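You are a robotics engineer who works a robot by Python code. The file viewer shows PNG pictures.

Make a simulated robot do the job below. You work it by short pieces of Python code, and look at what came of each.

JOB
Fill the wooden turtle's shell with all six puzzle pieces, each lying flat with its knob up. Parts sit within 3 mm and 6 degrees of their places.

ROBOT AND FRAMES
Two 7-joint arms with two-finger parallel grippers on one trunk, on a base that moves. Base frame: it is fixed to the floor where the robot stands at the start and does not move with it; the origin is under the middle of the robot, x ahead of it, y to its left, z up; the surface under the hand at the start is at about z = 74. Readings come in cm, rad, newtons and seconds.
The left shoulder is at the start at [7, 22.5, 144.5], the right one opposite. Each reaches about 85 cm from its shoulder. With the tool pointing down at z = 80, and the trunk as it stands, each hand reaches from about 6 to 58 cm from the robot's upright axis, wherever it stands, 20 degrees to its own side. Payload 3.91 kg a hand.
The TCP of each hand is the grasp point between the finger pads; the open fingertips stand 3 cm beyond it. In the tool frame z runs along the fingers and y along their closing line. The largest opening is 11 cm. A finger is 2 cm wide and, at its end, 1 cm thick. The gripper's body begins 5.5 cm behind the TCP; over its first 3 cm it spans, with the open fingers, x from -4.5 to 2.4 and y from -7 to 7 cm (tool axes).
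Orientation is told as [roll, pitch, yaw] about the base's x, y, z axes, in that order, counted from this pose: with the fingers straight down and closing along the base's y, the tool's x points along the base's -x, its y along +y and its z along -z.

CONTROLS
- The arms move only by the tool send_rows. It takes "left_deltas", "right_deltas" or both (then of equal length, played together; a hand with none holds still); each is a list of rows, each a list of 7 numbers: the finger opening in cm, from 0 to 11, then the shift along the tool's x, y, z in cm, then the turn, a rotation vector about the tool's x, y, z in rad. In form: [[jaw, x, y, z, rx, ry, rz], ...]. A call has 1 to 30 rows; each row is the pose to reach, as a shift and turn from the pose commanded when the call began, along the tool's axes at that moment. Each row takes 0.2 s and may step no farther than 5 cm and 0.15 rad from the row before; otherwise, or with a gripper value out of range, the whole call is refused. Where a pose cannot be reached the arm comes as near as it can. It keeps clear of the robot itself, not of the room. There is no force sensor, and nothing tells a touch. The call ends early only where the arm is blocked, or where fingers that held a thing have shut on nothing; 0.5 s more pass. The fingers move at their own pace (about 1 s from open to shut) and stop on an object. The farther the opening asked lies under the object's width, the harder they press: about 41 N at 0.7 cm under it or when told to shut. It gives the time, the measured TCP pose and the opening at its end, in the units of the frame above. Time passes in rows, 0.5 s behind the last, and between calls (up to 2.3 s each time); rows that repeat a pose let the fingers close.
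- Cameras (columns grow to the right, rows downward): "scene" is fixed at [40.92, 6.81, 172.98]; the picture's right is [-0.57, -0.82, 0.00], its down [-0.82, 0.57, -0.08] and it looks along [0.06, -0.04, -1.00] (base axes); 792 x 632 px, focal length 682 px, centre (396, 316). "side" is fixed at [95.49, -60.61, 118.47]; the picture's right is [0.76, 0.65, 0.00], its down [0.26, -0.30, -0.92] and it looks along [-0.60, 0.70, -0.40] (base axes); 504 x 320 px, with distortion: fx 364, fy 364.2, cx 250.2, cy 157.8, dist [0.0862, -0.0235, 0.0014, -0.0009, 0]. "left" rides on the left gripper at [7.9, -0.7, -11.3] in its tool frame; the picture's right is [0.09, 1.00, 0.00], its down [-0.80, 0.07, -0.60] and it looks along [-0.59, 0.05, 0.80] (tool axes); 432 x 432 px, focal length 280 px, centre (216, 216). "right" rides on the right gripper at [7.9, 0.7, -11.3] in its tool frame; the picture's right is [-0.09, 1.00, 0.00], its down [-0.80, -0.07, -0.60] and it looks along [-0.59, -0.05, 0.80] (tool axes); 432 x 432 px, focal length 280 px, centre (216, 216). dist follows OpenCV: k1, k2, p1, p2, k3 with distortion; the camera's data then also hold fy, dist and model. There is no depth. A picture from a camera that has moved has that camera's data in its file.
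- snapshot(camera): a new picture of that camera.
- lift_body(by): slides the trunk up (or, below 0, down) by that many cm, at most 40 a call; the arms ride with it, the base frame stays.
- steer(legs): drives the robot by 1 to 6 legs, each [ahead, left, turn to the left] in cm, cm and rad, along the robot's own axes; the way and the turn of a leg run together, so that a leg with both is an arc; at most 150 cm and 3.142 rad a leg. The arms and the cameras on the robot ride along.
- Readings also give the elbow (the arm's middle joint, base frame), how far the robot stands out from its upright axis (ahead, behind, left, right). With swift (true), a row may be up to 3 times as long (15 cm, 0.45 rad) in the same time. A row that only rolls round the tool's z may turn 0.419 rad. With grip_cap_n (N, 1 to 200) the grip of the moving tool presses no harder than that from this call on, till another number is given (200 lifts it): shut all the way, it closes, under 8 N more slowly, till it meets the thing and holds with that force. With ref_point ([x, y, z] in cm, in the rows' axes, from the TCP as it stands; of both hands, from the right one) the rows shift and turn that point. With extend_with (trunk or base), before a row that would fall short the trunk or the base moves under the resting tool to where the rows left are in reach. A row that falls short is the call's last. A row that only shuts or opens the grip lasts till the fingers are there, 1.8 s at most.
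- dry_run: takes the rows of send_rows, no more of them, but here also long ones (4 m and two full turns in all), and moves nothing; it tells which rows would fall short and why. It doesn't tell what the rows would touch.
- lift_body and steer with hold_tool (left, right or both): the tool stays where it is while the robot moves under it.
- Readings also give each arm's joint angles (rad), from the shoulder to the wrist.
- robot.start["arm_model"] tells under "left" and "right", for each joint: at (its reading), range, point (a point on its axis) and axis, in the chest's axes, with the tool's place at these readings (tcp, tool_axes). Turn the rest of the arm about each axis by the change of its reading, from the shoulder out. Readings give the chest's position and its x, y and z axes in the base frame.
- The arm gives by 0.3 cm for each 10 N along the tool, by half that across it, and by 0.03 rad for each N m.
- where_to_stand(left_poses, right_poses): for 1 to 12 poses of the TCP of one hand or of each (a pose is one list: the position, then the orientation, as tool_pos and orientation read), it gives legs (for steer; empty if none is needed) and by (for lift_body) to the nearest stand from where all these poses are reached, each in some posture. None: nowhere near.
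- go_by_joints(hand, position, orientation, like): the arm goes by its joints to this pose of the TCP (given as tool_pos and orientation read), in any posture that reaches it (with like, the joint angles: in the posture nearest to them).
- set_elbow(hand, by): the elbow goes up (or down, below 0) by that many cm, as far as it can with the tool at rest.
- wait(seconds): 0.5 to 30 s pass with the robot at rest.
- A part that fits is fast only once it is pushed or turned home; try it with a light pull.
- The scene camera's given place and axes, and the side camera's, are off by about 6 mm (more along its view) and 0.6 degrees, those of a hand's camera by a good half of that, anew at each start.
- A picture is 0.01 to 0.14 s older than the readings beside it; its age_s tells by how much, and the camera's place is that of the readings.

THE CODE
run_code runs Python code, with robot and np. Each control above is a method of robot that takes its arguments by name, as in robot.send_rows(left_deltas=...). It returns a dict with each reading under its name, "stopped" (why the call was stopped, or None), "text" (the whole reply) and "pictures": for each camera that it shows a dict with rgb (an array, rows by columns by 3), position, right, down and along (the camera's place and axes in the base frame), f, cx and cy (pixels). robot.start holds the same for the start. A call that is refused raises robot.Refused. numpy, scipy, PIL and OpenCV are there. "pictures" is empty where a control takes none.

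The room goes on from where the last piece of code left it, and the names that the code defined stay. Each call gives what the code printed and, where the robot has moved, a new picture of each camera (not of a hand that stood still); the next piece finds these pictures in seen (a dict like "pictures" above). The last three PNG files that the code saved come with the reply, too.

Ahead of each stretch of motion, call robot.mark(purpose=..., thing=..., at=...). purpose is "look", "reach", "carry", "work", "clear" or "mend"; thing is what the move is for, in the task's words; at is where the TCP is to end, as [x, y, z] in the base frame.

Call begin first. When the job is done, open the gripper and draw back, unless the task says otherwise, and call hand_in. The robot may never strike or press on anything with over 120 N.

Request:
begin()

```text
The code runs in /workdir/runs/start0.
time_s: 0.0
left_tool_pos: [42.12, 13.74, 101.03]
left_orientation: [-0.001, 0.003, 0.0]
left_finger_gap: 11.0
left_joint angles: [-0.059, -0.073, -0.117, 1.829, -0.375, -1.792, 0.48]
left_elbow: [7.09, 20.04, 114.8]
right_tool_pos: [41.2, -15.99, 96.67]
right_orientation: [-0.001, 0.001, -0.001]
right_finger_gap: 11.0
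right_joint angles: [-0.106, 0.035, -0.218, 1.775, 0.112, -1.663, 0.11]
right_elbow: [5.79, -23.15, 114.68]
trunk travel left (down, up): [-94.0, 0.0]
robot x, y, heading: [0.29, -0.42, -0.001]
stands out: [47.2, 26.5, 28.4, 28.6]
chest position: [0.42, -0.1, 144.52]
chest axes: [[1.0, 0.0, -0.0026], [0.0, 1.0, 0.0001], [0.0026, -0.0001, 1.0]]
at 0 s; pictures: scene, right, left, side
```

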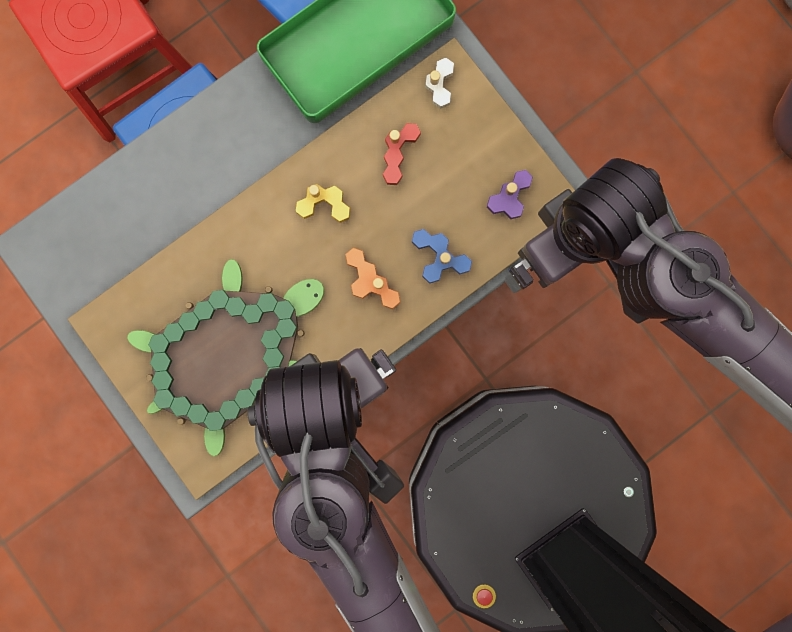

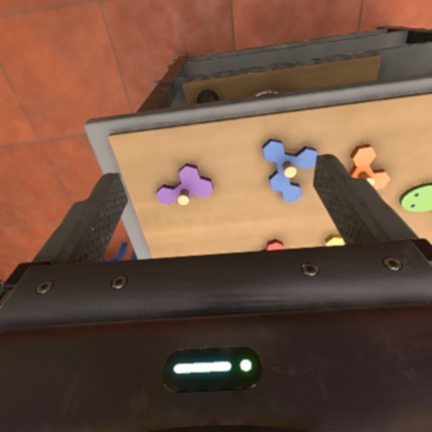

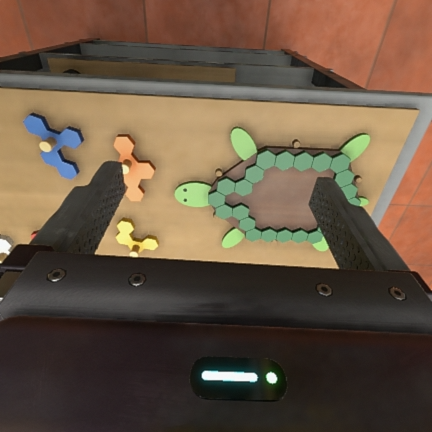

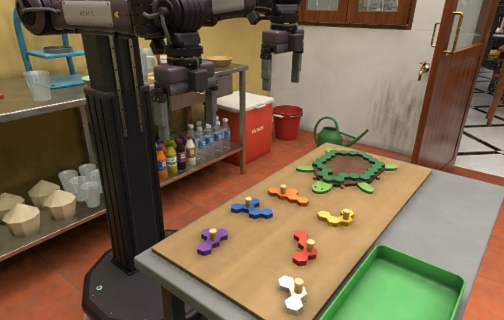

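```python
import numpy as np, cv2, json
from PIL import Image
S=robot.start
print(S.keys())
P0=S['pictures']
for k,v in P0.items():
    print(k,{a:(b if a!='rgb' else b.shape) for a,b in v.items()})
print(S['arm_model'])
def save(name,img): Image.fromarray(img).save(name)
def crop(img,x0,y0,x1,y1,s): return cv2.resize(img[y0:y1,x0:x1],None,fx=s,fy=s,interpolation=cv2.INTER_CUBIC)
save('a.png',crop(P0['scene']['rgb'],110,240,350,470,5))
save('b.png',crop(P0['scene']['rgb'],280,40,550,320,4))
save('c.png',crop(P0['left']['rgb'],160,110,390,270,5))
```

```text
dict_keys(['stopped', 'text', 'time_s', 'left_tool_pos', 'left_orientation', 'left_finger_gap', 'left_joint angles', 'left_elbow', 'right_tool_pos', 'right_orientation', 'right_finger_gap', 'right_joint angles', 'right_elbow', 'trunk travel left (down, up)', 'robot x, y, heading', 'stands out', 'chest position', 'chest axes', 'pictures', 'arm_model'])
scene {'position': array([ 40.92,   6.81, 172.98]), 'right': array([-0.5695, -0.822 ,  0.    ]), 'down': array([-0.8197,  0.5678, -0.0753]), 'along': array([ 0.0619, -0.0429, -0.9972]), 'f': 682.3, 'cx': 396.0, 'cy': 316.0, 'age_s': 0.105, 'rgb': (632, 792, 3)}
right {'position': array([ 33.41, -15.48, 108.03]), 'right': array([8.830e-02, 9.961e-01, 8.000e-04]), 'down': array([ 0.8023, -0.0716,  0.5927]), 'along': array([ 0.5904, -0.0517, -0.8054]), 'f': 279.6, 'cx': 216.0, 'cy': 216.0, 'age_s': 0.045, 'rgb': (432, 432, 3)}
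left {'position': array([ 34.3 ,  13.14, 112.14]), 'right': array([-0.088 ,  0.9961, -0.001 ]), 'down': array([0.8014, 0.0714, 0.5939]), 'along': array([ 0.5916,  0.0514, -0.8045]), 'f': 279.6, 'cx': 216.0, 'cy': 216.0, 'age_s': 0.018, 'rgb': (432, 432, 3)}
side {'position': array([ 95.49, -60.61, 118.47]), 'right': array([0.7595, 0.6506, 0.    ]), 'down': array([ 0.2608, -0.3045, -0.9161]), 'along': array([-0.596 ,  0.6957, -0.4009]), 'f': 364.0, 'cx': 250.2, 'cy': 157.8, 'fy': 364.2, 'dist': array([ 0.0862, -0.0235,  0.0014, -0.0009,  0.    ]), 'model': 'radial', 'age_s': 0.096, 'rgb': (320, 504, 3)}
{'left': {'at': [-0.05917, -0.07383, -0.11711, 1.82893, -0.3749, -1.79193, 0.47927], 'range': [[-1.15192, 2.96706], [-0.40143, 2.56563], [-2.56563, 2.56563], [0.03491, 2.51327], [-1.46608, 1.46608], [-2.00713, 2.00713], [-3.00197, 3.00197]], 'point': [[6.62, 15.52, 0.03], [6.62, 22.52, 0.03], [6.11, 21.85, -8.93], [6.91, 20.07, -29.93], [35.06, 17.19, -25.95], [41.54, 13.82, -24.27], [41.56, 13.82, -29.77]], 'axis': [[0.0, -1.0, 0.0001], [0.9984, 0.0, -0.0566], [0.0564, 0.0739, 0.9957], [-0.1125, -0.9904, 0.0799], [-0.1987, 0.1012, 0.9748], [-0.4611, -0.8873, -0.0019], [-0.0042, 0.0001, 1.0]], 'slides': [False, False, False, False, False, False, False], 'tcp': [41.62, 13.81, -43.27], 'tool_axes': [[-1.0, 0.0, -0.0042], [0.0, 1.0, -0.0001], [0.0042, -0.0001, -1.0]]}, 'right': {'at': [-0.10612, 0.03438, -0.21764, 1.77517, 0.11135, -1.66312, 0.10926], 'range': [[-1.15192, 2.96706], [-0.40143, 2.56563], [-2.56563, 2.56563], [0.03491, 2.51327], [-1.46608, 1.46608], [-2.00713, 2.00713], [-3.00197, 3.00197]], 'point': [[6.62, -15.48, 0.04], [6.62, -22.48, 0.04], [5.69, -22.79, -8.91], [5.46, -23.09, -30.0], [33.33, -16.85, -29.26], [40.75, -16.03, -28.54], [40.78, -16.03, -34.04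]], 'axis': [[0.0, -1.0, 0.0001], [-0.9947, 0.0, 0.1033], [-0.1032, -0.0345, -0.9941], [0.2182, -0.9758, 0.0112], [0.0959, 0.01, -0.9953], [0.109, -0.994, 0.0005], [0.0042, -0.0001, -1.0]], 'slides': [False, False, False, False, False, False, False], 'tcp': [40.84, -16.03, -47.54], 'tool_axes': [[-1.0, 0.0, -0.0042], [0.0, 1.0, -0.0001], [0.0042, -0.0001, -1.0]]}}
at 0 s; pictures: a.png, b.png, c.png
```

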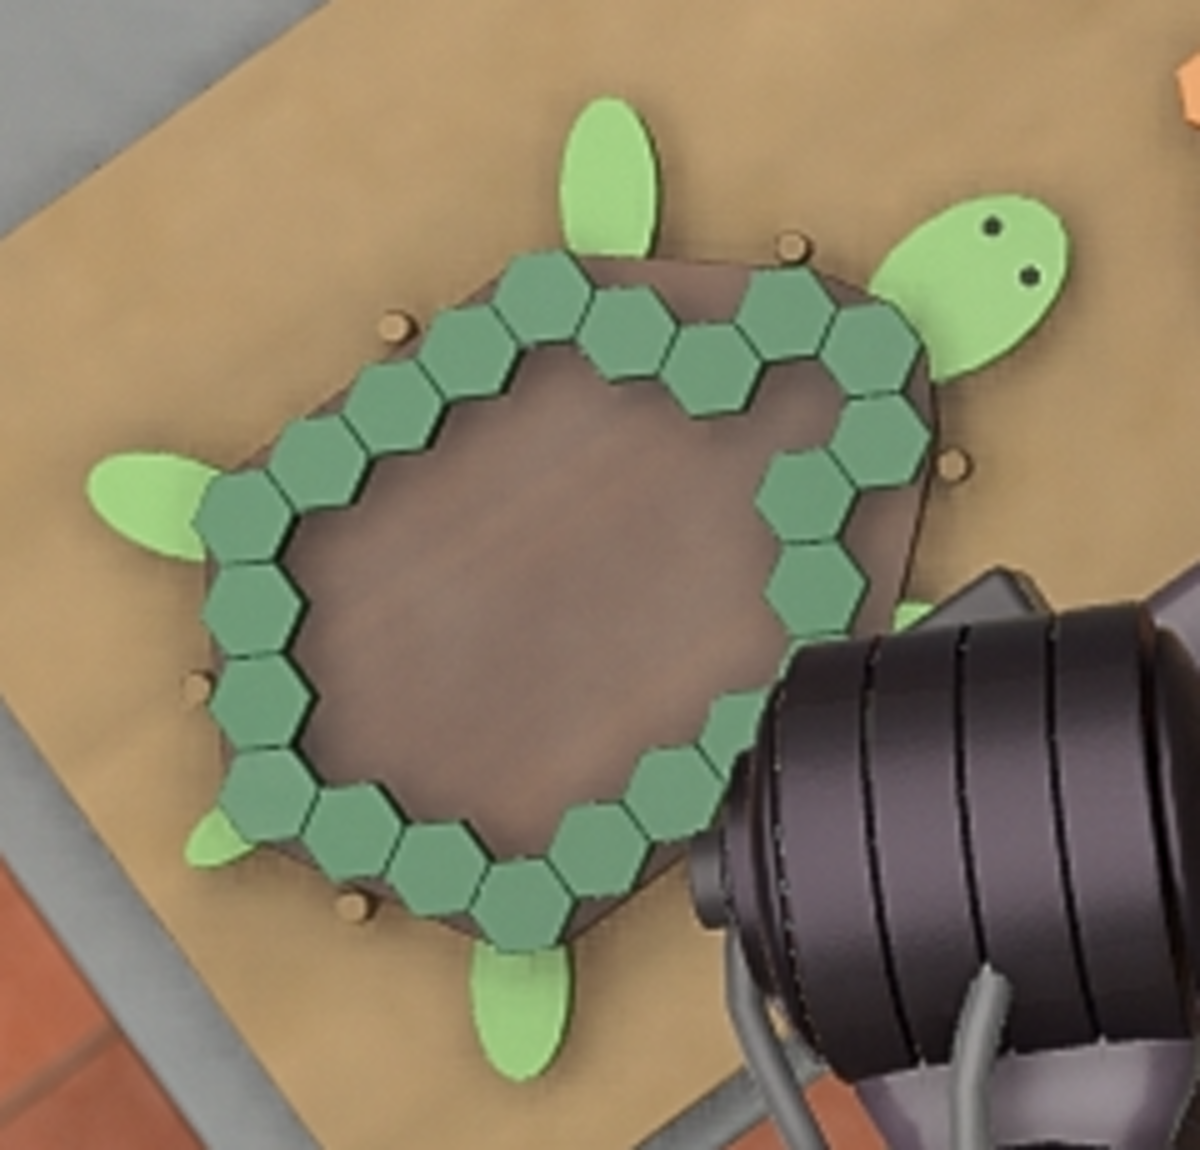

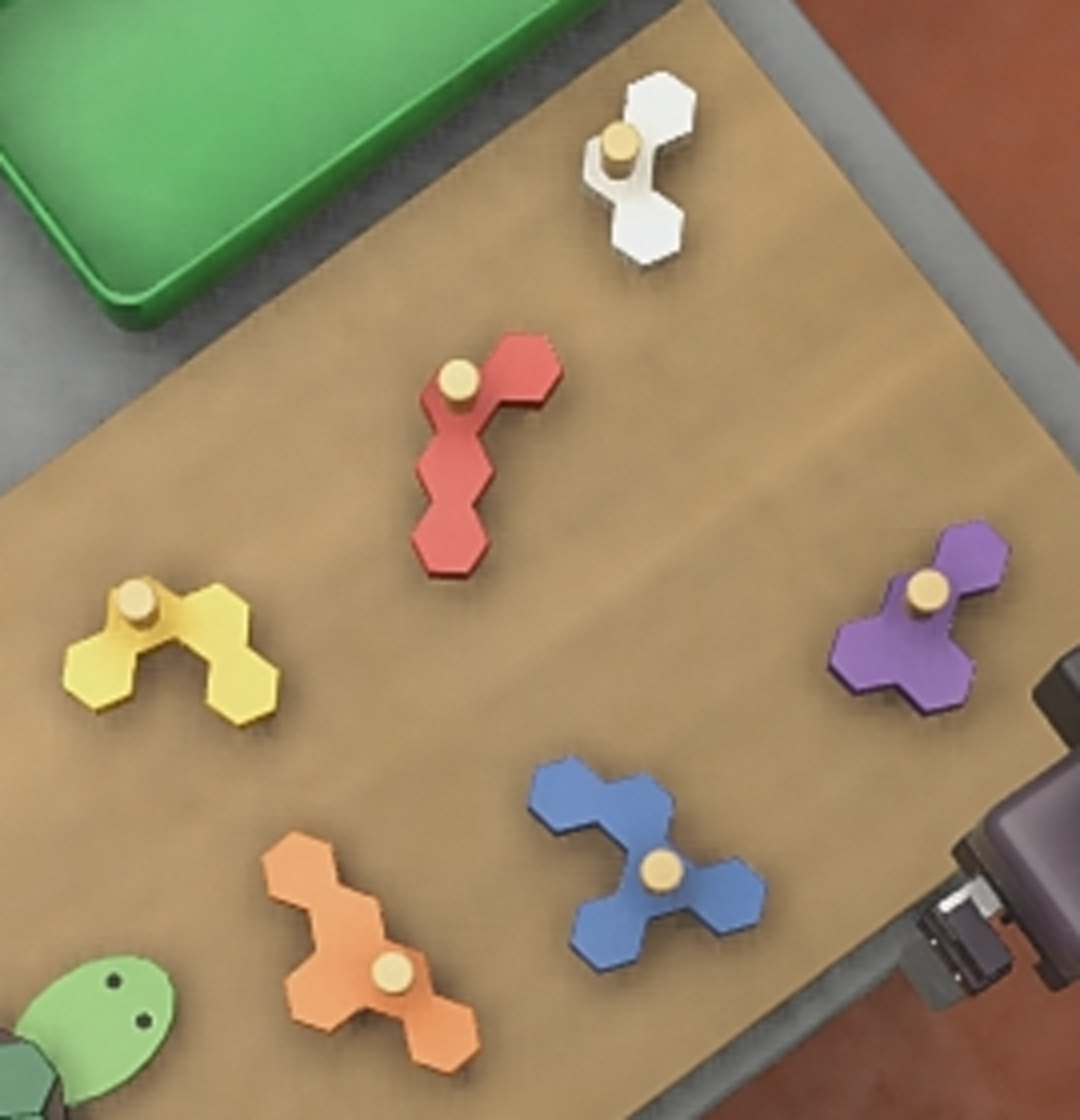

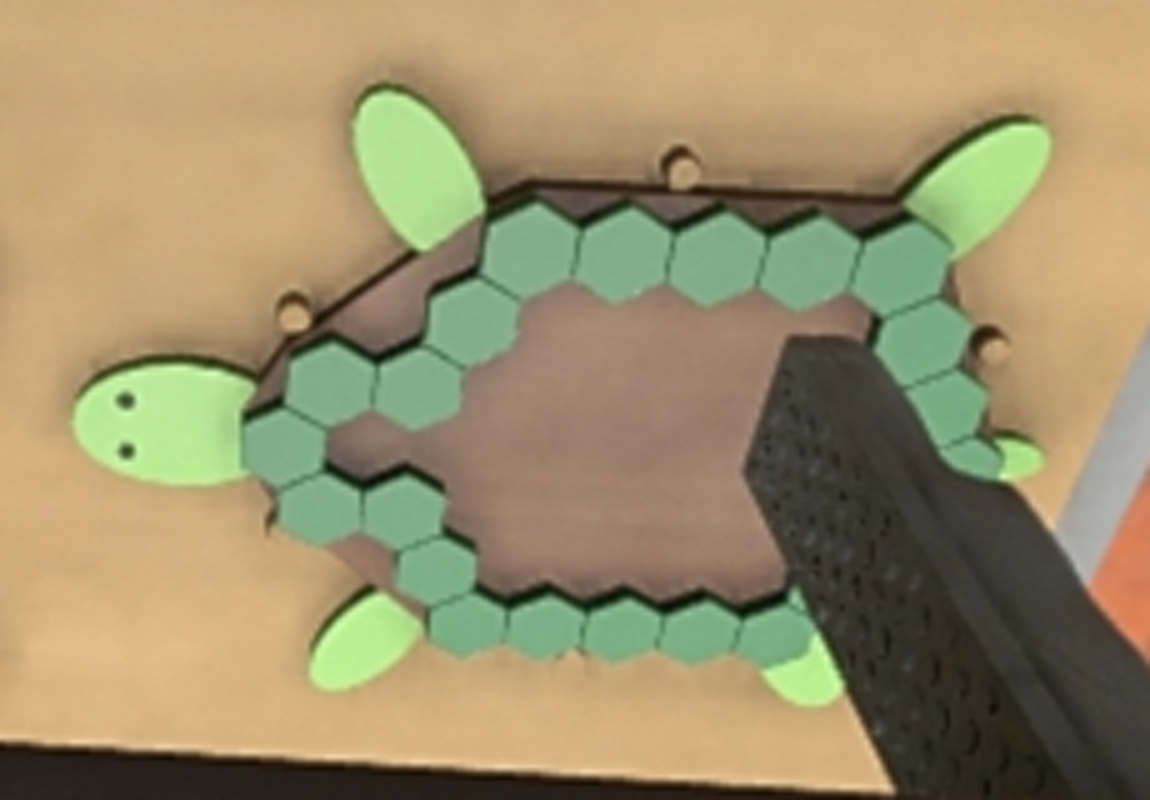

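```python
from scipy.spatial.transform import Rotation as Rot
def camR(c):
    R=np.array([c['right'],c['down'],c['along']],float)
    u,s,vt=np.linalg.svd(R); return u@vt
def proj(c,X):
    X=np.asarray(X,float); p=(X-c['position'])@camR(c).T
    x=p[...,0]/p[...,2]; y=p[...,1]/p[...,2]
    if 'dist' in c:
        k1,k2,p1,p2,k3=c['dist']; r2=x*x+y*y; d=1+k1*r2+k2*r2**2+k3*r2**3
        x,y=x*d+2*p1*x*y+p2*(r2+2*x*x), y*d+p1*(r2+2*y*y)+2*p2*x*y
    return np.stack([c['f']*x+c['cx'],c.get('fy',c['f'])*y+c['cy']],-1)
def ray(c,uv):
    uv=np.asarray(uv,float)
    x=(uv[...,0]-c['cx'])/c['f']; y=(uv[...,1]-c['cy'])/c.get('fy',c['f'])
    if 'dist' in c:
        K=np.eye(3); q=cv2.undistortPoints(np.stack([x,y],-1).reshape(-1,1,2),K,np.array(c['dist'])).reshape(uv.shape); x,y=q[...,0],q[...,1]
    return np.stack([x,y,np.ones_like(x)],-1)@camR(c)
def back(c,uv,z):
    d=ray(c,uv); t=(z-c['position'][2])/d[...,2]
    return c['position']+d*t[...,None]
def rect(c,z,x0,x1,y0,y1,s):
    # top view: up = +x, left = +y
    xs=np.arange(x1,x0,-1/s); ys=np.arange(y1,y0,-1/s)
    Y,X=np.meshgrid(ys,xs); uv=proj(c,np.stack([X,Y,np.full_like(X,z)],-1)).astype(np.float32)-0.5
    return cv2.remap(c['rgb'],uv[...,0],uv[...,1],cv2.INTER_CUBIC)
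def grid(img,x0,x1,y0,y1,s,step=5):
    img=img.copy()
    for x in range(int(np.ceil(x0/step)*step),int(x1)+1,step):
        r=int((x1-x)*s); cv2.line(img,(0,r),(img.shape[1],r),(0,0,0),1); cv2.putText(img,str(x),(2,r-2),0,0.5,(255,255,255),1)
    for y in range(int(np.ceil(y0/step)*step),int(y1)+1,step):
        r=int((y1-y)*s); cv2.line(img,(r,0),(r,img.shape[0]),(0,0,0),1); cv2.putText(img,str(y),(r+2,14),0,0.5,(255,255,255),1)
    return img
B=(35,80,-35,50,16)
save('a.png',grid(rect(P0['scene'],75,*B),*B))
save('b.png',np.vstack([grid(rect(P0['left'],75,*B),*B),grid(rect(P0['right'],75,*B),*B)]))
save('c.png',crop(P0['side']['rgb'],180,130,420,320,6))
```

```text
at 0 s; pictures: a.png, b.png, c.png
```

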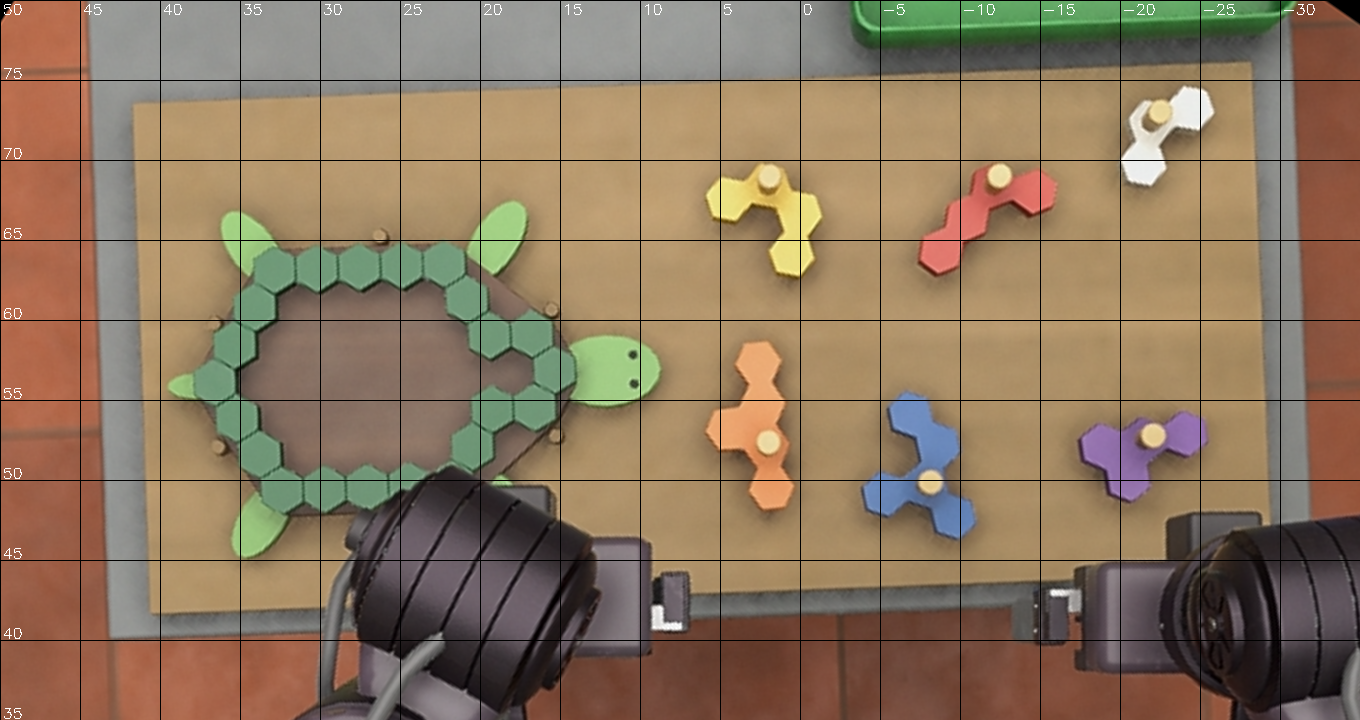

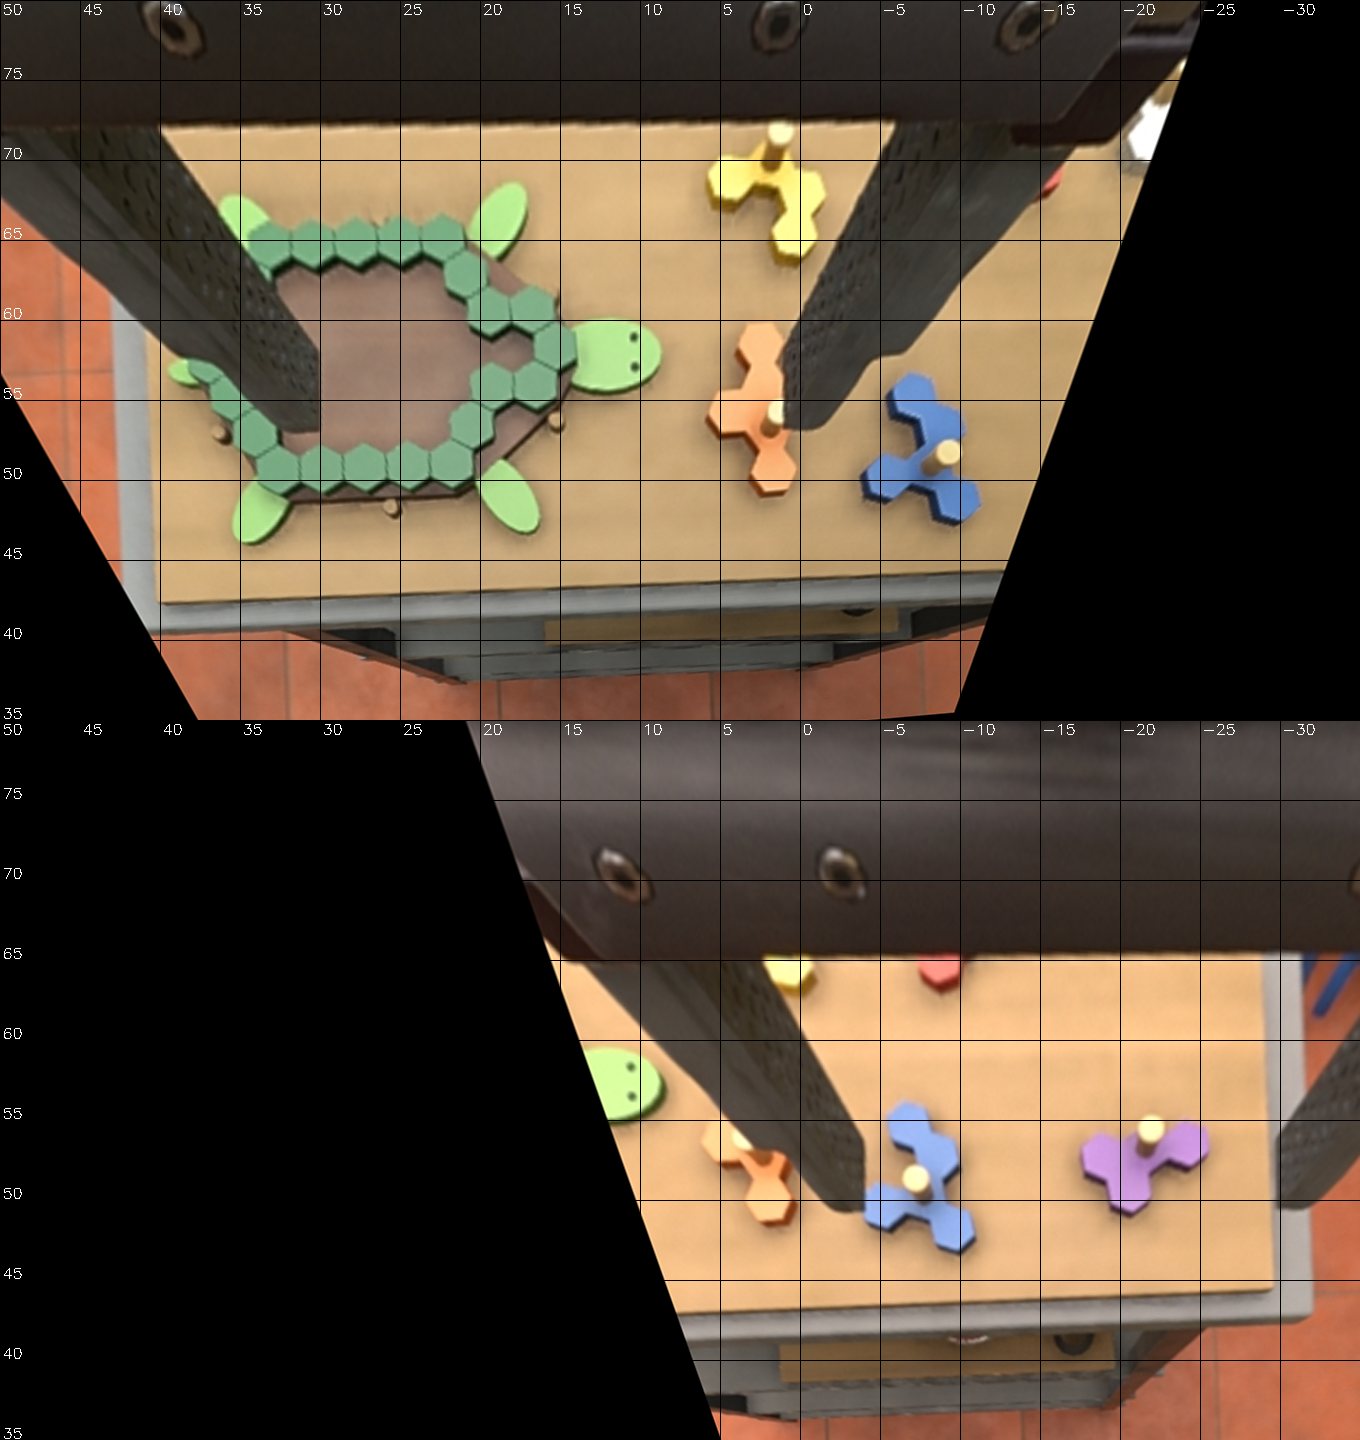

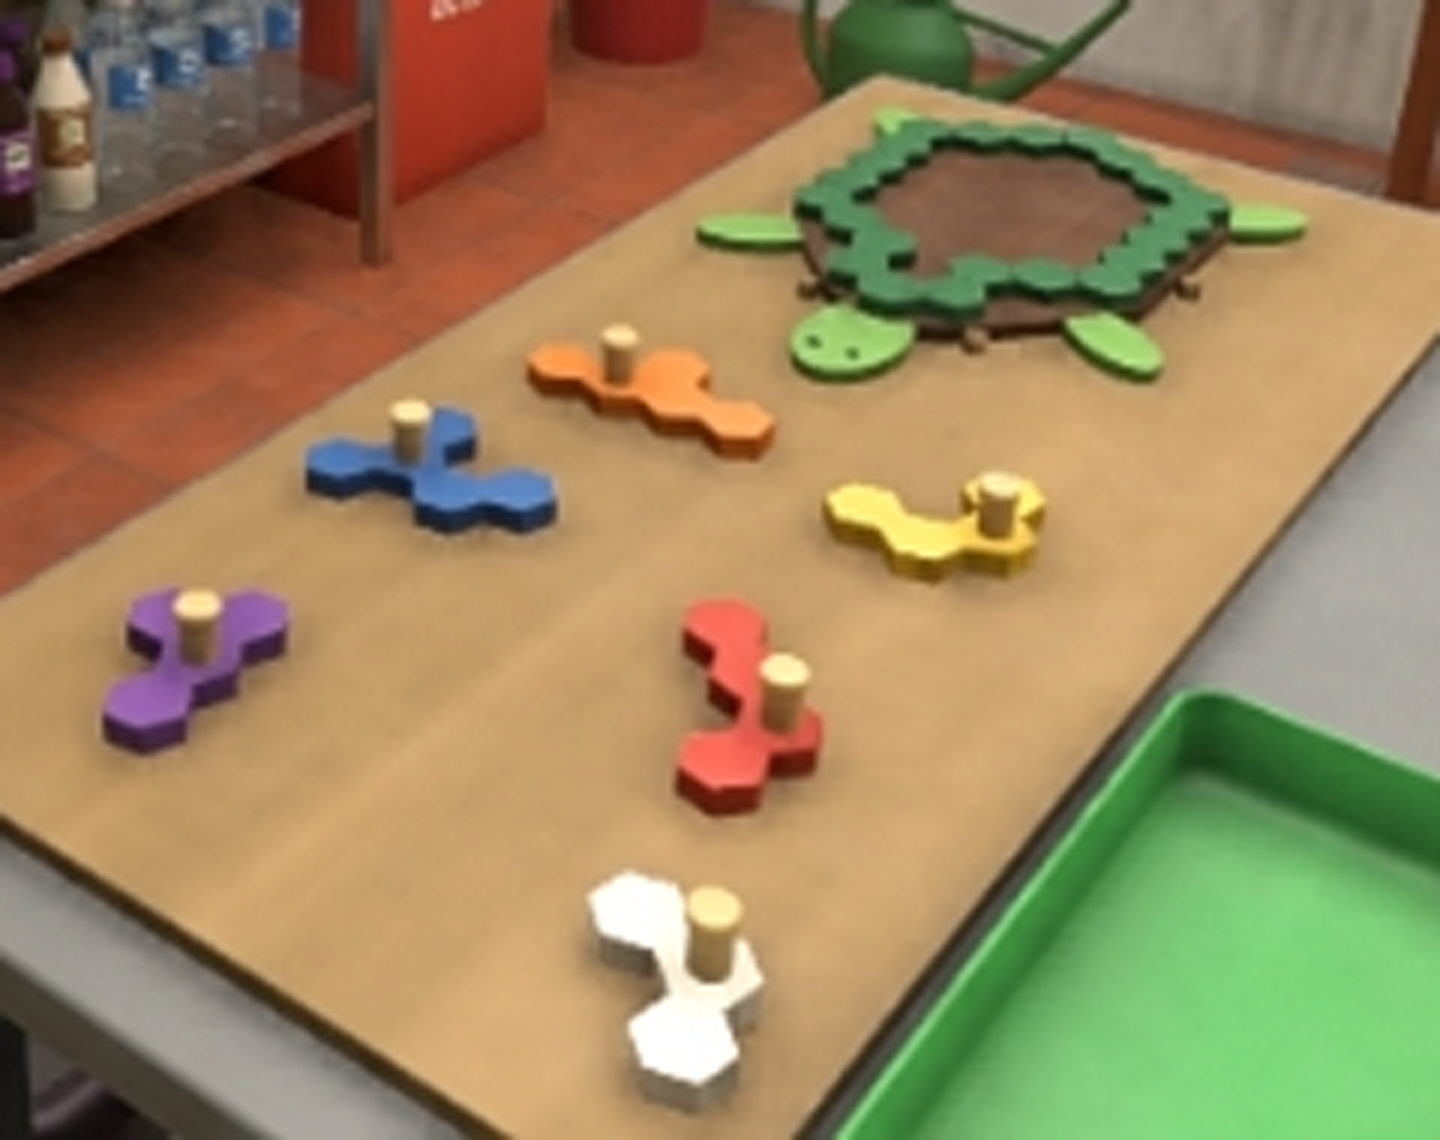

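```python
def px2w(p): p=np.array(p,float); return np.stack([80-p[...,1]/16,50-p[...,0]/16],-1)
raw={'orange':[(767,446),(762,403),(758,361),(771,488),(728,428)],
'blue':[(925,487),(937,446),(909,413),(883,494),(953,518)],
'purple':[(1144,440),(1186,433),(1100,443),(1128,478)],
'yellow':[(768,187),(727,199),(799,216),(791,256)],
'red':[(992,187),(966,221),(939,255),(1035,192)],
'white':[(1150,122),(1143,165),(1191,106)]}
Hm=np.array([[1,0.5],[0,np.sqrt(3)/2]])
def R2(t): return np.array([[np.cos(t),-np.sin(t)],[np.sin(t),np.cos(t)]])
A0=2.66
cells={};pose0={}
for k,v in raw.items():
    w=px2w(v); d=w[1]-w[0]; th=np.arctan2(d[1],d[0])
    q=(np.linalg.inv(Hm)@R2(-th)@(w-w[0]).T/A0).T
    c=np.round(q).astype(int); cells[k]=[tuple(int(i) for i in x) for x in c]
    m=(Hm@c.T).T*A0; mc=m-m.mean(0); wc=w-w.mean(0)
    th=np.arctan2(np.sum(mc[:,0]*wc[:,1]-mc[:,1]*wc[:,0]),np.sum(mc*wc))
    o=w.mean(0)-R2(th)@m.mean(0); pose0[k]=np.array([*o,th])
    print(k,cells[k],np.abs(q-c).max().round(2),o.round(2),np.degrees(th).round(1))
# turtle: axis q toward the head (-y), origin = tail-most cavity cell
cav=[(q,0) for q in range(7)]+[(q,1) for q in range(5)]+[(q,2) for q in range(4)]+[(q+1,-1) for q in range(5)]+[(q+2,-2) for q in range(4)]
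NB=[(1,0),(0,1),(-1,1),(-1,0),(0,-1),(1,-1)]
rim=sorted({(a+d,b+e) for a,b in cav for d,e in NB}-set(cav)); print(len(cav),len(rim))
tl,hd=px2w((215,382)),px2w((554,371)); d=(hd-tl)/8; print(np.linalg.norm(d))
pose0['turtle']=np.array([*(tl+d),np.arctan2(d[1],d[0])]); print(pose0['turtle'])
def rot(c,k):
    q,r=c
    for _ in range(k%6): q,r=-r,q+r
    return q,r
pl={k:[(r,o,frozenset((rot(c,r)[0]+o[0],rot(c,r)[1]+o[1]) for c in cs)) for r in range(6) for o in cav] for k,cs in cells.items()}
pl={k:[p for p in v if p[2]<=set(cav)] for k,v in pl.items()}
sols=[]
def rec(free,left,cur):
    if not left: sols.append(dict(cur)); return
    c=max(free)
    for k in left:
        for p in pl[k]:
            if c in p[2] and p[2]<=free: rec(free-p[2],[x for x in left if x!=k],cur+[(k,p)])
rec(frozenset(cav),list(cells),[])
print(len(sols))
wrap=lambda a:(a+np.pi)%(2*np.pi)-np.pi
col={'orange':(255,150,60),'blue':(60,110,230),'purple':(150,70,200),'yellow':(250,230,60),'red':(230,50,50),'white':(255,255,255)}
ims=[]
for s in sols:
    im=rect(P0['scene'],75,*B); T=pose0['turtle']
    for k,(r,o,cs) in s.items():
        w=T[:2]+R2(T[2])@Hm@np.array(o)*A0
        print(k,r,o,w.round(1),np.degrees(wrap(T[2]+r*np.pi/3-pose0[k][2])).round(0),end=' | ')
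        for c in cs:
            w=T[:2]+R2(T[2])@Hm@np.array(c)*A0; p=(int((50-w[1])*16),int((80-w[0])*16))
            cv2.circle(im,p,19,col[k],-1)
            if c==o: cv2.circle(im,p,8,(0,0,0),-1)
    print(); ims.append(im)
save('a.png',np.vstack(ims[:3]))
```

```text
orange [(0, 0), (1, 0), (2, 0), (-1, 0), (0, 1)] 0.03 [52.15  2.08] 5.9
blue [(0, 0), (1, 0), (1, 1), (-1, 1), (0, -1)] 0.07 [49.62 -7.78] -18.2
purple [(0, 0), (1, 0), (-1, 0), (0, -1)] 0.12 [ 52.58 -21.48] -82.8
yellow [(0, 0), (1, 0), (-1, 1), (-1, 2)] 0.05 [68.34  2.01] 107.7
red [(0, 0), (1, 0), (2, 0), (-1, 1)] 0.04 [ 68.31 -12.  ] 142.4
white [(0, 0), (1, 0), (-1, 1)] 0.04 [ 72.37 -21.89] 170.9
25 22
2.6498313994125176
[56.2109375  33.9140625  -1.53835933]
1
orange 3 (5, 0) [56.6 20.6] 86.0 | purple 3 (4, -2) [51.9 25.8] 175.0 | white 3 (3, 2) [61.2 23.4] -79.0 | blue 2 (2, 1) [58.7 27.3] 50.0 | yellow 0 (2, -1) [54.  29.9] 164.0 | red 5 (0, 0) [56.2 33.9] 69.0 |
at 0 s; pictures: a.png
```

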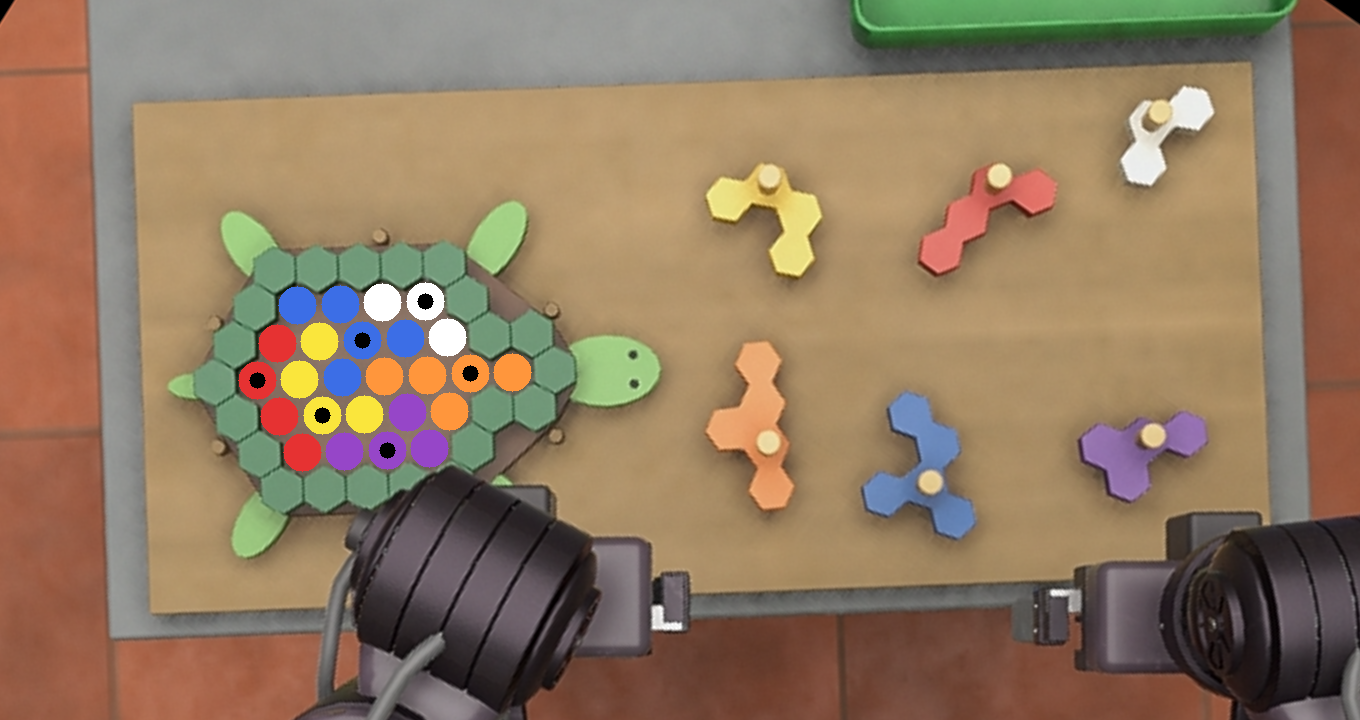

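```python
from scipy.optimize import least_squares
from scipy.ndimage import map_coordinates
sol=sols[0]
def outline(cs,inner_only=False):
    # list of edges (p0,p1,normal) in pitch units
    E=[]; cs=set(cs)
    for c in cs:
        m=Hm@np.array(c)
        for i,n in enumerate(NB):
            o=(c[0]+n[0],c[1]+n[1])
            if o in cs: continue
            if inner_only and o not in cav: continue
            nn=Hm@np.array(n); t=np.array([-nn[1],nn[0]])/(2*np.sqrt(3))
            E.append((m+nn/2-t,m+nn/2+t,nn))
    return E
EDG={k:outline(v) for k,v in cells.items()}; EDG['turtle']=outline(rim)
def samples(k,fr=(0.3,0.5,0.7)):
    p=np.array([e[0]+(e[1]-e[0])*f for e in EDG[k] for f in fr]); n=np.array([e[2] for e in EDG[k] for f in fr]); return p,n
def samp(img,uv):
    return np.stack([map_coordinates(img[...,i].astype(float),[uv[...,1]-0.5,uv[...,0]-0.5],order=3,mode='nearest') for i in range(3)],-1)
def iscol(k,rgb):
    hsv=cv2.cvtColor(np.clip(rgb,0,255).astype(np.float32).reshape(-1,1,3)/255,cv2.COLOR_RGB2HSV).reshape(rgb.shape)
    h,s,v=hsv[...,0],hsv[...,1],hsv[...,2]
    return {'turtle':(h>110)&(h<165)&(s>0.15)&(v>0.25),'orange':(h>12)&(h<30)&(s>0.42)&(v>0.55),'blue':(h>200)&(h<240)&(s>0.25)&(v>0.3),
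     'purple':(h>260)&(h<305)&(s>0.22)&(v>0.3),'yellow':(h>43)&(h<65)&(s>0.25)&(v>0.6),'red':((h<10)|(h>345))&(s>0.4)&(v>0.5),'white':(s<0.17)&(v>0.65)}[k]
def w3(pose,p,z): 
    q=pose[:2]+p@R2(pose[2]).T; return np.concatenate([q,np.full(q.shape[:-1]+(1,),z)],-1)
def draw(c,items,box,s):
    x0,y0,x1,y1=box; im=crop(c['rgb'],x0,y0,x1,y1,s).copy()
    for segs,cl in items:
        uv=(proj(c,segs)-[x0,y0])*s-0.5
        for a,b in uv:
            if np.abs([a,b]).max()<1e4: cv2.line(im,tuple((a*16).round().astype(int).tolist()),tuple((b*16).round().astype(int).tolist()),cl,1,cv2.LINE_AA,4)
    return im
# knob tops by hand, refined as centroids
kn={'scene':{'white':(435.2,75.3),'red':(394.6,134.8),'yellow':(314.3,189.8),'purple':(512,187.8),'blue':(445.5,257.6),'orange':(378,283)},
'side':{'white':(299.1,281.2),'red':(310.9,241.5),'yellow':(346.5,211),'purple':(213,231),'blue':(248.4,198.4),'orange':(283.2,186)},
'left':{'blue':(45,146),'yellow':(133,254)},'right':{'blue':(290.5,171),'purple':(183.5,200)}}
tiles=[]
for cn,d in kn.items():
    for k,uv in d.items():
        x,y=int(uv[0])-12,int(uv[1])-12; t=crop(P0[cn]['rgb'],x,y,x+24,y+24,12).copy()
        cv2.circle(t,(int((uv[0]-x)*12),int((uv[1]-y)*12)),2,(0,0,0),-1); tiles.append(t)
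save('a.png',np.vstack([np.hstack(tiles[i:i+4]) for i in range(0,16,4)]))
def tri(obs):
    A=np.zeros((3,3));b=np.zeros(3)
    for c,uv in obs:
        d=ray(c,uv); d/=np.linalg.norm(d); M=np.eye(3)-np.outer(d,d); A+=M; b+=M@c['position']
    return np.linalg.solve(A,b)
for k in cells: print(k,tri([(P0[c],kn[c][k]) for c in kn if k in kn[c]]).round(2))
print(tri([(P0[c],kn[c]['blue']) for c in ('left','right')]))
```

```text
orange [52.03  2.13 78.01]
blue [49.79 -7.7  78.  ]
purple [ 52.46 -21.23  78.02]
yellow [68.26  2.03 78.  ]
red [ 68.22 -11.86  77.97]
white [ 72.11 -21.63  77.91]
[50.24593481 -7.79305124 77.33861378]
at 0 s; pictures: a.png
```

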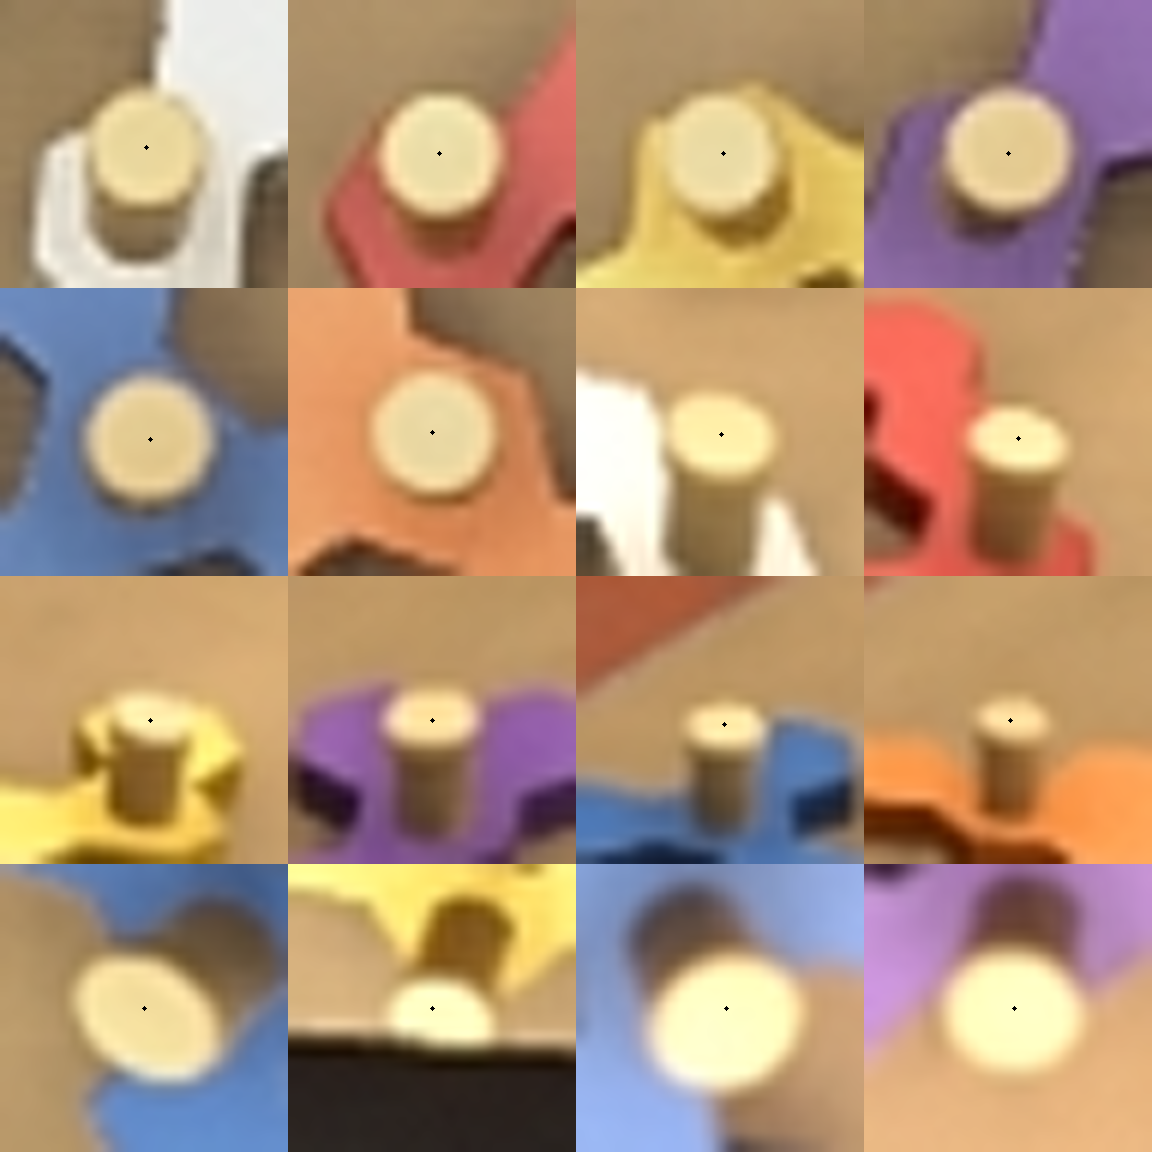

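```python
import copy
kn['left']={'blue':(45.4,146.8),'yellow':(133.8,254.6)}; kn['right']={'blue':(290.5,172.1),'purple':(183.4,200.3)}
# state: dict of arrays; priors: dict name->(mean,sigma)
X={}; PR={}
def addp(n,v,s,mean=None):
    X[n]=np.array(v,float).ravel(); PR[n]=(X[n].copy() if mean is None else np.array(mean,float),np.broadcast_to(np.array(s,float),X[n].shape).copy())
addp('a',2.63,0.3); addp('zp',75.6,2); addp('zr',76,2); addp('hk',2.3,1); addp('g',0.07,0.1); addp('gr',0.0,0.1)
for k in pose0: addp(k,pose0[k],[5,5,1])
for c in ('scene','side'): addp('cam_'+c,np.zeros(6),[0.4,0.4,0.8,0.007,0.007,0.007])
for c in ('left','right'): addp('cam_'+c,np.zeros(6),[0.22,0.22,0.4,0.004,0.004,0.004])
VIEWS=[]
def addview(name,pic,objs,pts=None):
    v={'name':name,'pic':pic,'objs':dict(objs),'pts':pts or [],'edges':[],'id':len(VIEWS)}
    if name in('left','right'): addp('v%d'%v['id'],np.zeros(6),[0.07]*3+[0.0015]*3)
    VIEWS.append(v); return v
def corr(c,d):
    R=camR(c); R2_=(R.T@Rot.from_rotvec(d[3:]).as_matrix()).T
    o=dict(c); o['position']=c['position']+d[:3]@R; o['right'],o['down'],o['along']=R2_; return o
def vcam(v,X=X):
    return corr(v['pic'],X['cam_'+v['name']]+X.get('v%d'%v['id'],0))
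def opts(X,key,kind,p,n=None,dz=0):
    # model points (pitch units) -> world
    g=X['gr'][0] if kind=='turtle' else X['g'][0]
    q=p*X['a'][0]-(0 if n is None else n*g)
    po=X[key]
    if len(po)==3:
        z=X['zr'][0] if kind=='turtle' else (X['zin'][0] if key.endswith('_in') else X['zp'][0])
        return w3(po,q,z+dz)
    q3=np.concatenate([q@R2(po[2]).T,np.full(q.shape[:-1]+(1,),dz)],-1)
    return q3@Rot.from_rotvec([po[4],po[5],0]).as_matrix().T+np.array([po[0],po[1],po[3]])
def vres(v,X):
    c=vcam(v,X); r=[]
    for key,kind,p,knob,uv,sg in v['pts']:
        r.append((proj(c,opts(X,key,kind,np.array(p,float),None,X['hk'][0] if knob else 0))-uv)/sg)
    for key,kind,p,n,uv,nn in v['edges']:
        r.append(np.sum((proj(c,opts(X,key,kind,p,n))-uv)*nn,-1)/0.5)
    return np.concatenate(r) if r else np.zeros(0)
def solve(views,free=None,verbose=True):
    free=[n for n in X if free is None or n in free]
    idx=np.cumsum([0]+[len(X[n]) for n in free])
    def un(x):
        Y=dict(X)
        for i,n in enumerate(free): Y[n]=x[idx[i]:idx[i+1]]
        return Y
    def f(x):
        Y=un(x); r=np.concatenate([vres(v,Y) for v in views]); r=np.sign(r)*np.sqrt(2*np.log1p(r*r/2))
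        return np.concatenate([r]+[(Y[n]-PR[n][0])/PR[n][1] for n in free])
    o=least_squares(f,np.concatenate([X[n] for n in free]),x_scale='jac',max_nfev=40)
    X.update({n:v.copy() for n,v in un(o.x).items()})
    sd=np.sqrt(np.diag(np.linalg.inv(o.jac.T@o.jac)))
    if verbose:
        for v in views: r=vres(v,X); print(v['name'],v['id'],len(r),'med px',(np.median(np.abs(r))*0.5).round(2) if len(r) else None)
    return {n:sd[idx[i]:idx[i+1]] for i,n in enumerate(free)}
def findedges(v,W=2.0,only=None):
    c=vcam(v); img=c['rgb']; H_,W_=img.shape[:2]
    v['edges']=[e for e in v['edges'] if only is not None and e[0] not in only]
    for key,kind in v['objs'].items():
        if only is not None and key not in only: continue
        p,n=samples(kind,(0.3,0.5,0.7) if v['name'] in('left','right') else (0.35,0.65))
        uv=proj(c,opts(X,key,kind,p,n)); t=np.stack([-n[:,1],n[:,0]],-1)
        tt=proj(c,opts(X,key,kind,p+t*0.01,n))-uv; tt/=np.linalg.norm(tt,axis=1)[:,None]
        nn=np.stack([tt[:,1],-tt[:,0]],-1); nn*=np.sign(np.sum(nn*(proj(c,opts(X,key,kind,p+n*0.01,n))-uv),-1))[:,None]
        s=np.arange(-W-3,W+3.01,0.25)
        pr=np.mean([samp(img,uv[:,None]+nn[:,None]*s[None,:,None]+tt[:,None]*o) for o in(-0.7,0,0.7)],0)
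        keep=[];off=[]
        for i in range(len(p)):
            if not(4<uv[i,0]<W_-4 and 4<uv[i,1]<H_-4): continue
            if 'mask' in v and v['mask'][int(uv[i,1]),int(uv[i,0])]: continue
            g=np.linalg.norm(np.gradient(pr[i],axis=0),axis=1)*4
            ok=iscol(kind,pr[i])
            cand=[j for j in range(12,len(s)-12) if g[j]>=g[j-1] and g[j]>g[j+1] and g[j]>14 and ok[j-10:j-5].all() and np.linalg.norm(pr[i,j-12]-pr[i,j-6])<0.9*g[j]]
            if not cand: continue
            gm=max(g[j] for j in cand); j=[j for j in cand if g[j]>0.5*gm][0]
            dj=0.5*(g[j-1]-g[j+1])/(g[j-1]-2*g[j]+g[j+1]); keep.append(i); off.append(s[j]+dj*0.25)
        if keep:
            keep=np.array(keep); v['edges'].append((key,kind,p[keep],n[keep],uv[keep]+nn[keep]*np.array(off)[:,None],nn[keep]))
def show(v,box,s,extra=()):
    c=vcam(v); items=[]
    for key,kind in list(v['objs'].items())+list(extra):
        E=EDG[kind]; p=np.array([[e[0],e[1]] for e in E]); n=np.array([[e[2],e[2]] for e in E])
        items.append((opts(X,key,kind,p,n),(255,0,255) if key in v['objs'] else (0,255,255)))
        if kind!='turtle' and key in v['objs']:
            t=np.linspace(0,2*np.pi,25); q=np.stack([np.cos(t),np.sin(t)],-1)*0.7/X['a'][0]
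            items.append((opts(X,key,kind,np.stack([q[:-1],q[1:]],1),None,X['hk'][0]),(255,0,0)))
    im=draw(c,items,box,s)
    for e in v['edges']:
        for uv in e[4]: cv2.circle(im,tuple(((uv-box[:2])*s-0.5).round().astype(int).tolist()),1,(0,0,0),-1)
    return im
allo={k:k for k in pose0}
hp_={'scene':{(-1,0):(110+270/5,240+793/5),(7,0):(110+871/5,240+348/5),(3,3):(110+543/5,240+298/5),(2,-3):(110+522/5,240+905/5)},
'left':{(7,0):(160+284/5,110+446/5),(3,3):(160+467/5,110+625/5),(2,-3):(160+903/5,110+267/5),(6,-3):(160+530/5,110+250/5)},
'side':{(7,0):(180+893/6,130+291/6),(3,3):(180+1115/6,130+277/6),(-1,3):(180+1196/6,130+202/6)},'right':{}}
for cn,ob in {'scene':allo,'side':allo,'left':{k:k for k in('turtle','orange','blue','yellow')},'right':{k:k for k in('orange','blue','purple')}}.items():
    addview(cn,P0[cn],ob,[(k,k,(0,0),1,np.array(uv),0.3) for k,uv in kn[cn].items()]+[('turtle','turtle',Hm@np.array(q),0,np.array(uv),1.0) for q,uv in hp_[cn].items()])
solve(VIEWS)
for W in(2,1.25):
    for v in VIEWS: findedges(v,W)
    sd=solve(VIEWS)
np.set_printoptions(precision=3,suppress=True,linewidth=160)
for n in X: print(n,X[n],sd[n])
save('a.png',show(VIEWS[0],(130,50,550,440),4)); save('b.png',show(VIEWS[1],(180,140,410,320),7)); save('c.png',show(VIEWS[2],(10,100,390,270),5))
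```

```text
scene 0 20 med px 0.08
side 1 18 med px 0.16
left 2 12 med px 0.05
right 3 4 med px 0.05
scene 0 387 med px 0.14
side 1 330 med px 0.14
left 2 378 med px 0.14
right 3 115 med px 0.21
scene 0 386 med px 0.16
side 1 328 med px 0.13
left 2 373 med px 0.15
right 3 111 med px 0.2
a [2.605] [0.016]
zp [75.866] [0.282]
zr [76.57] [0.282]
hk [1.953] [0.027]
g [0.061] [0.004]
gr [0.045] [0.004]
orange [52.384  2.02   0.104] [0.201 0.161 0.005]
blue [49.991 -7.788 -0.312] [0.193 0.161 0.004]
purple [ 52.808 -21.301  -1.424] [0.2   0.195 0.005]
yellow [68.528  1.948  1.901] [0.255 0.17  0.006]
red [ 68.559 -11.987   2.474] [0.253 0.177 0.006]
white [ 72.483 -21.772   2.954] [0.271 0.207 0.008]
turtle [56.283 33.316 -1.533] [0.234 0.273 0.002]
cam_scene [-0.219  0.086  0.254  0.005  0.001 -0.001] [0.258 0.265 0.44  0.003 0.003 0.002]
cam_side [ 0.103  0.244 -0.123 -0.001  0.001 -0.005] [0.242 0.262 0.501 0.001 0.002 0.002]
cam_left [-0.073 -0.164 -0.357  0.003 -0.     0.001] [0.179 0.165 0.231 0.002 0.002 0.002]
cam_right [0.041 0.145 0.002 0.001 0.001 0.003] [0.173 0.169 0.23  0.003 0.003 0.003]
v2 [-0.007 -0.017 -0.011  0.    -0.     0.   ] [0.069 0.068 0.069 0.001 0.001 0.001]
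v3 [0.004 0.015 0.    0.    0.    0.   ] [0.069 0.069 0.069 0.001 0.001 0.001]
at 0 s; pictures: a.png, b.png, c.png
```

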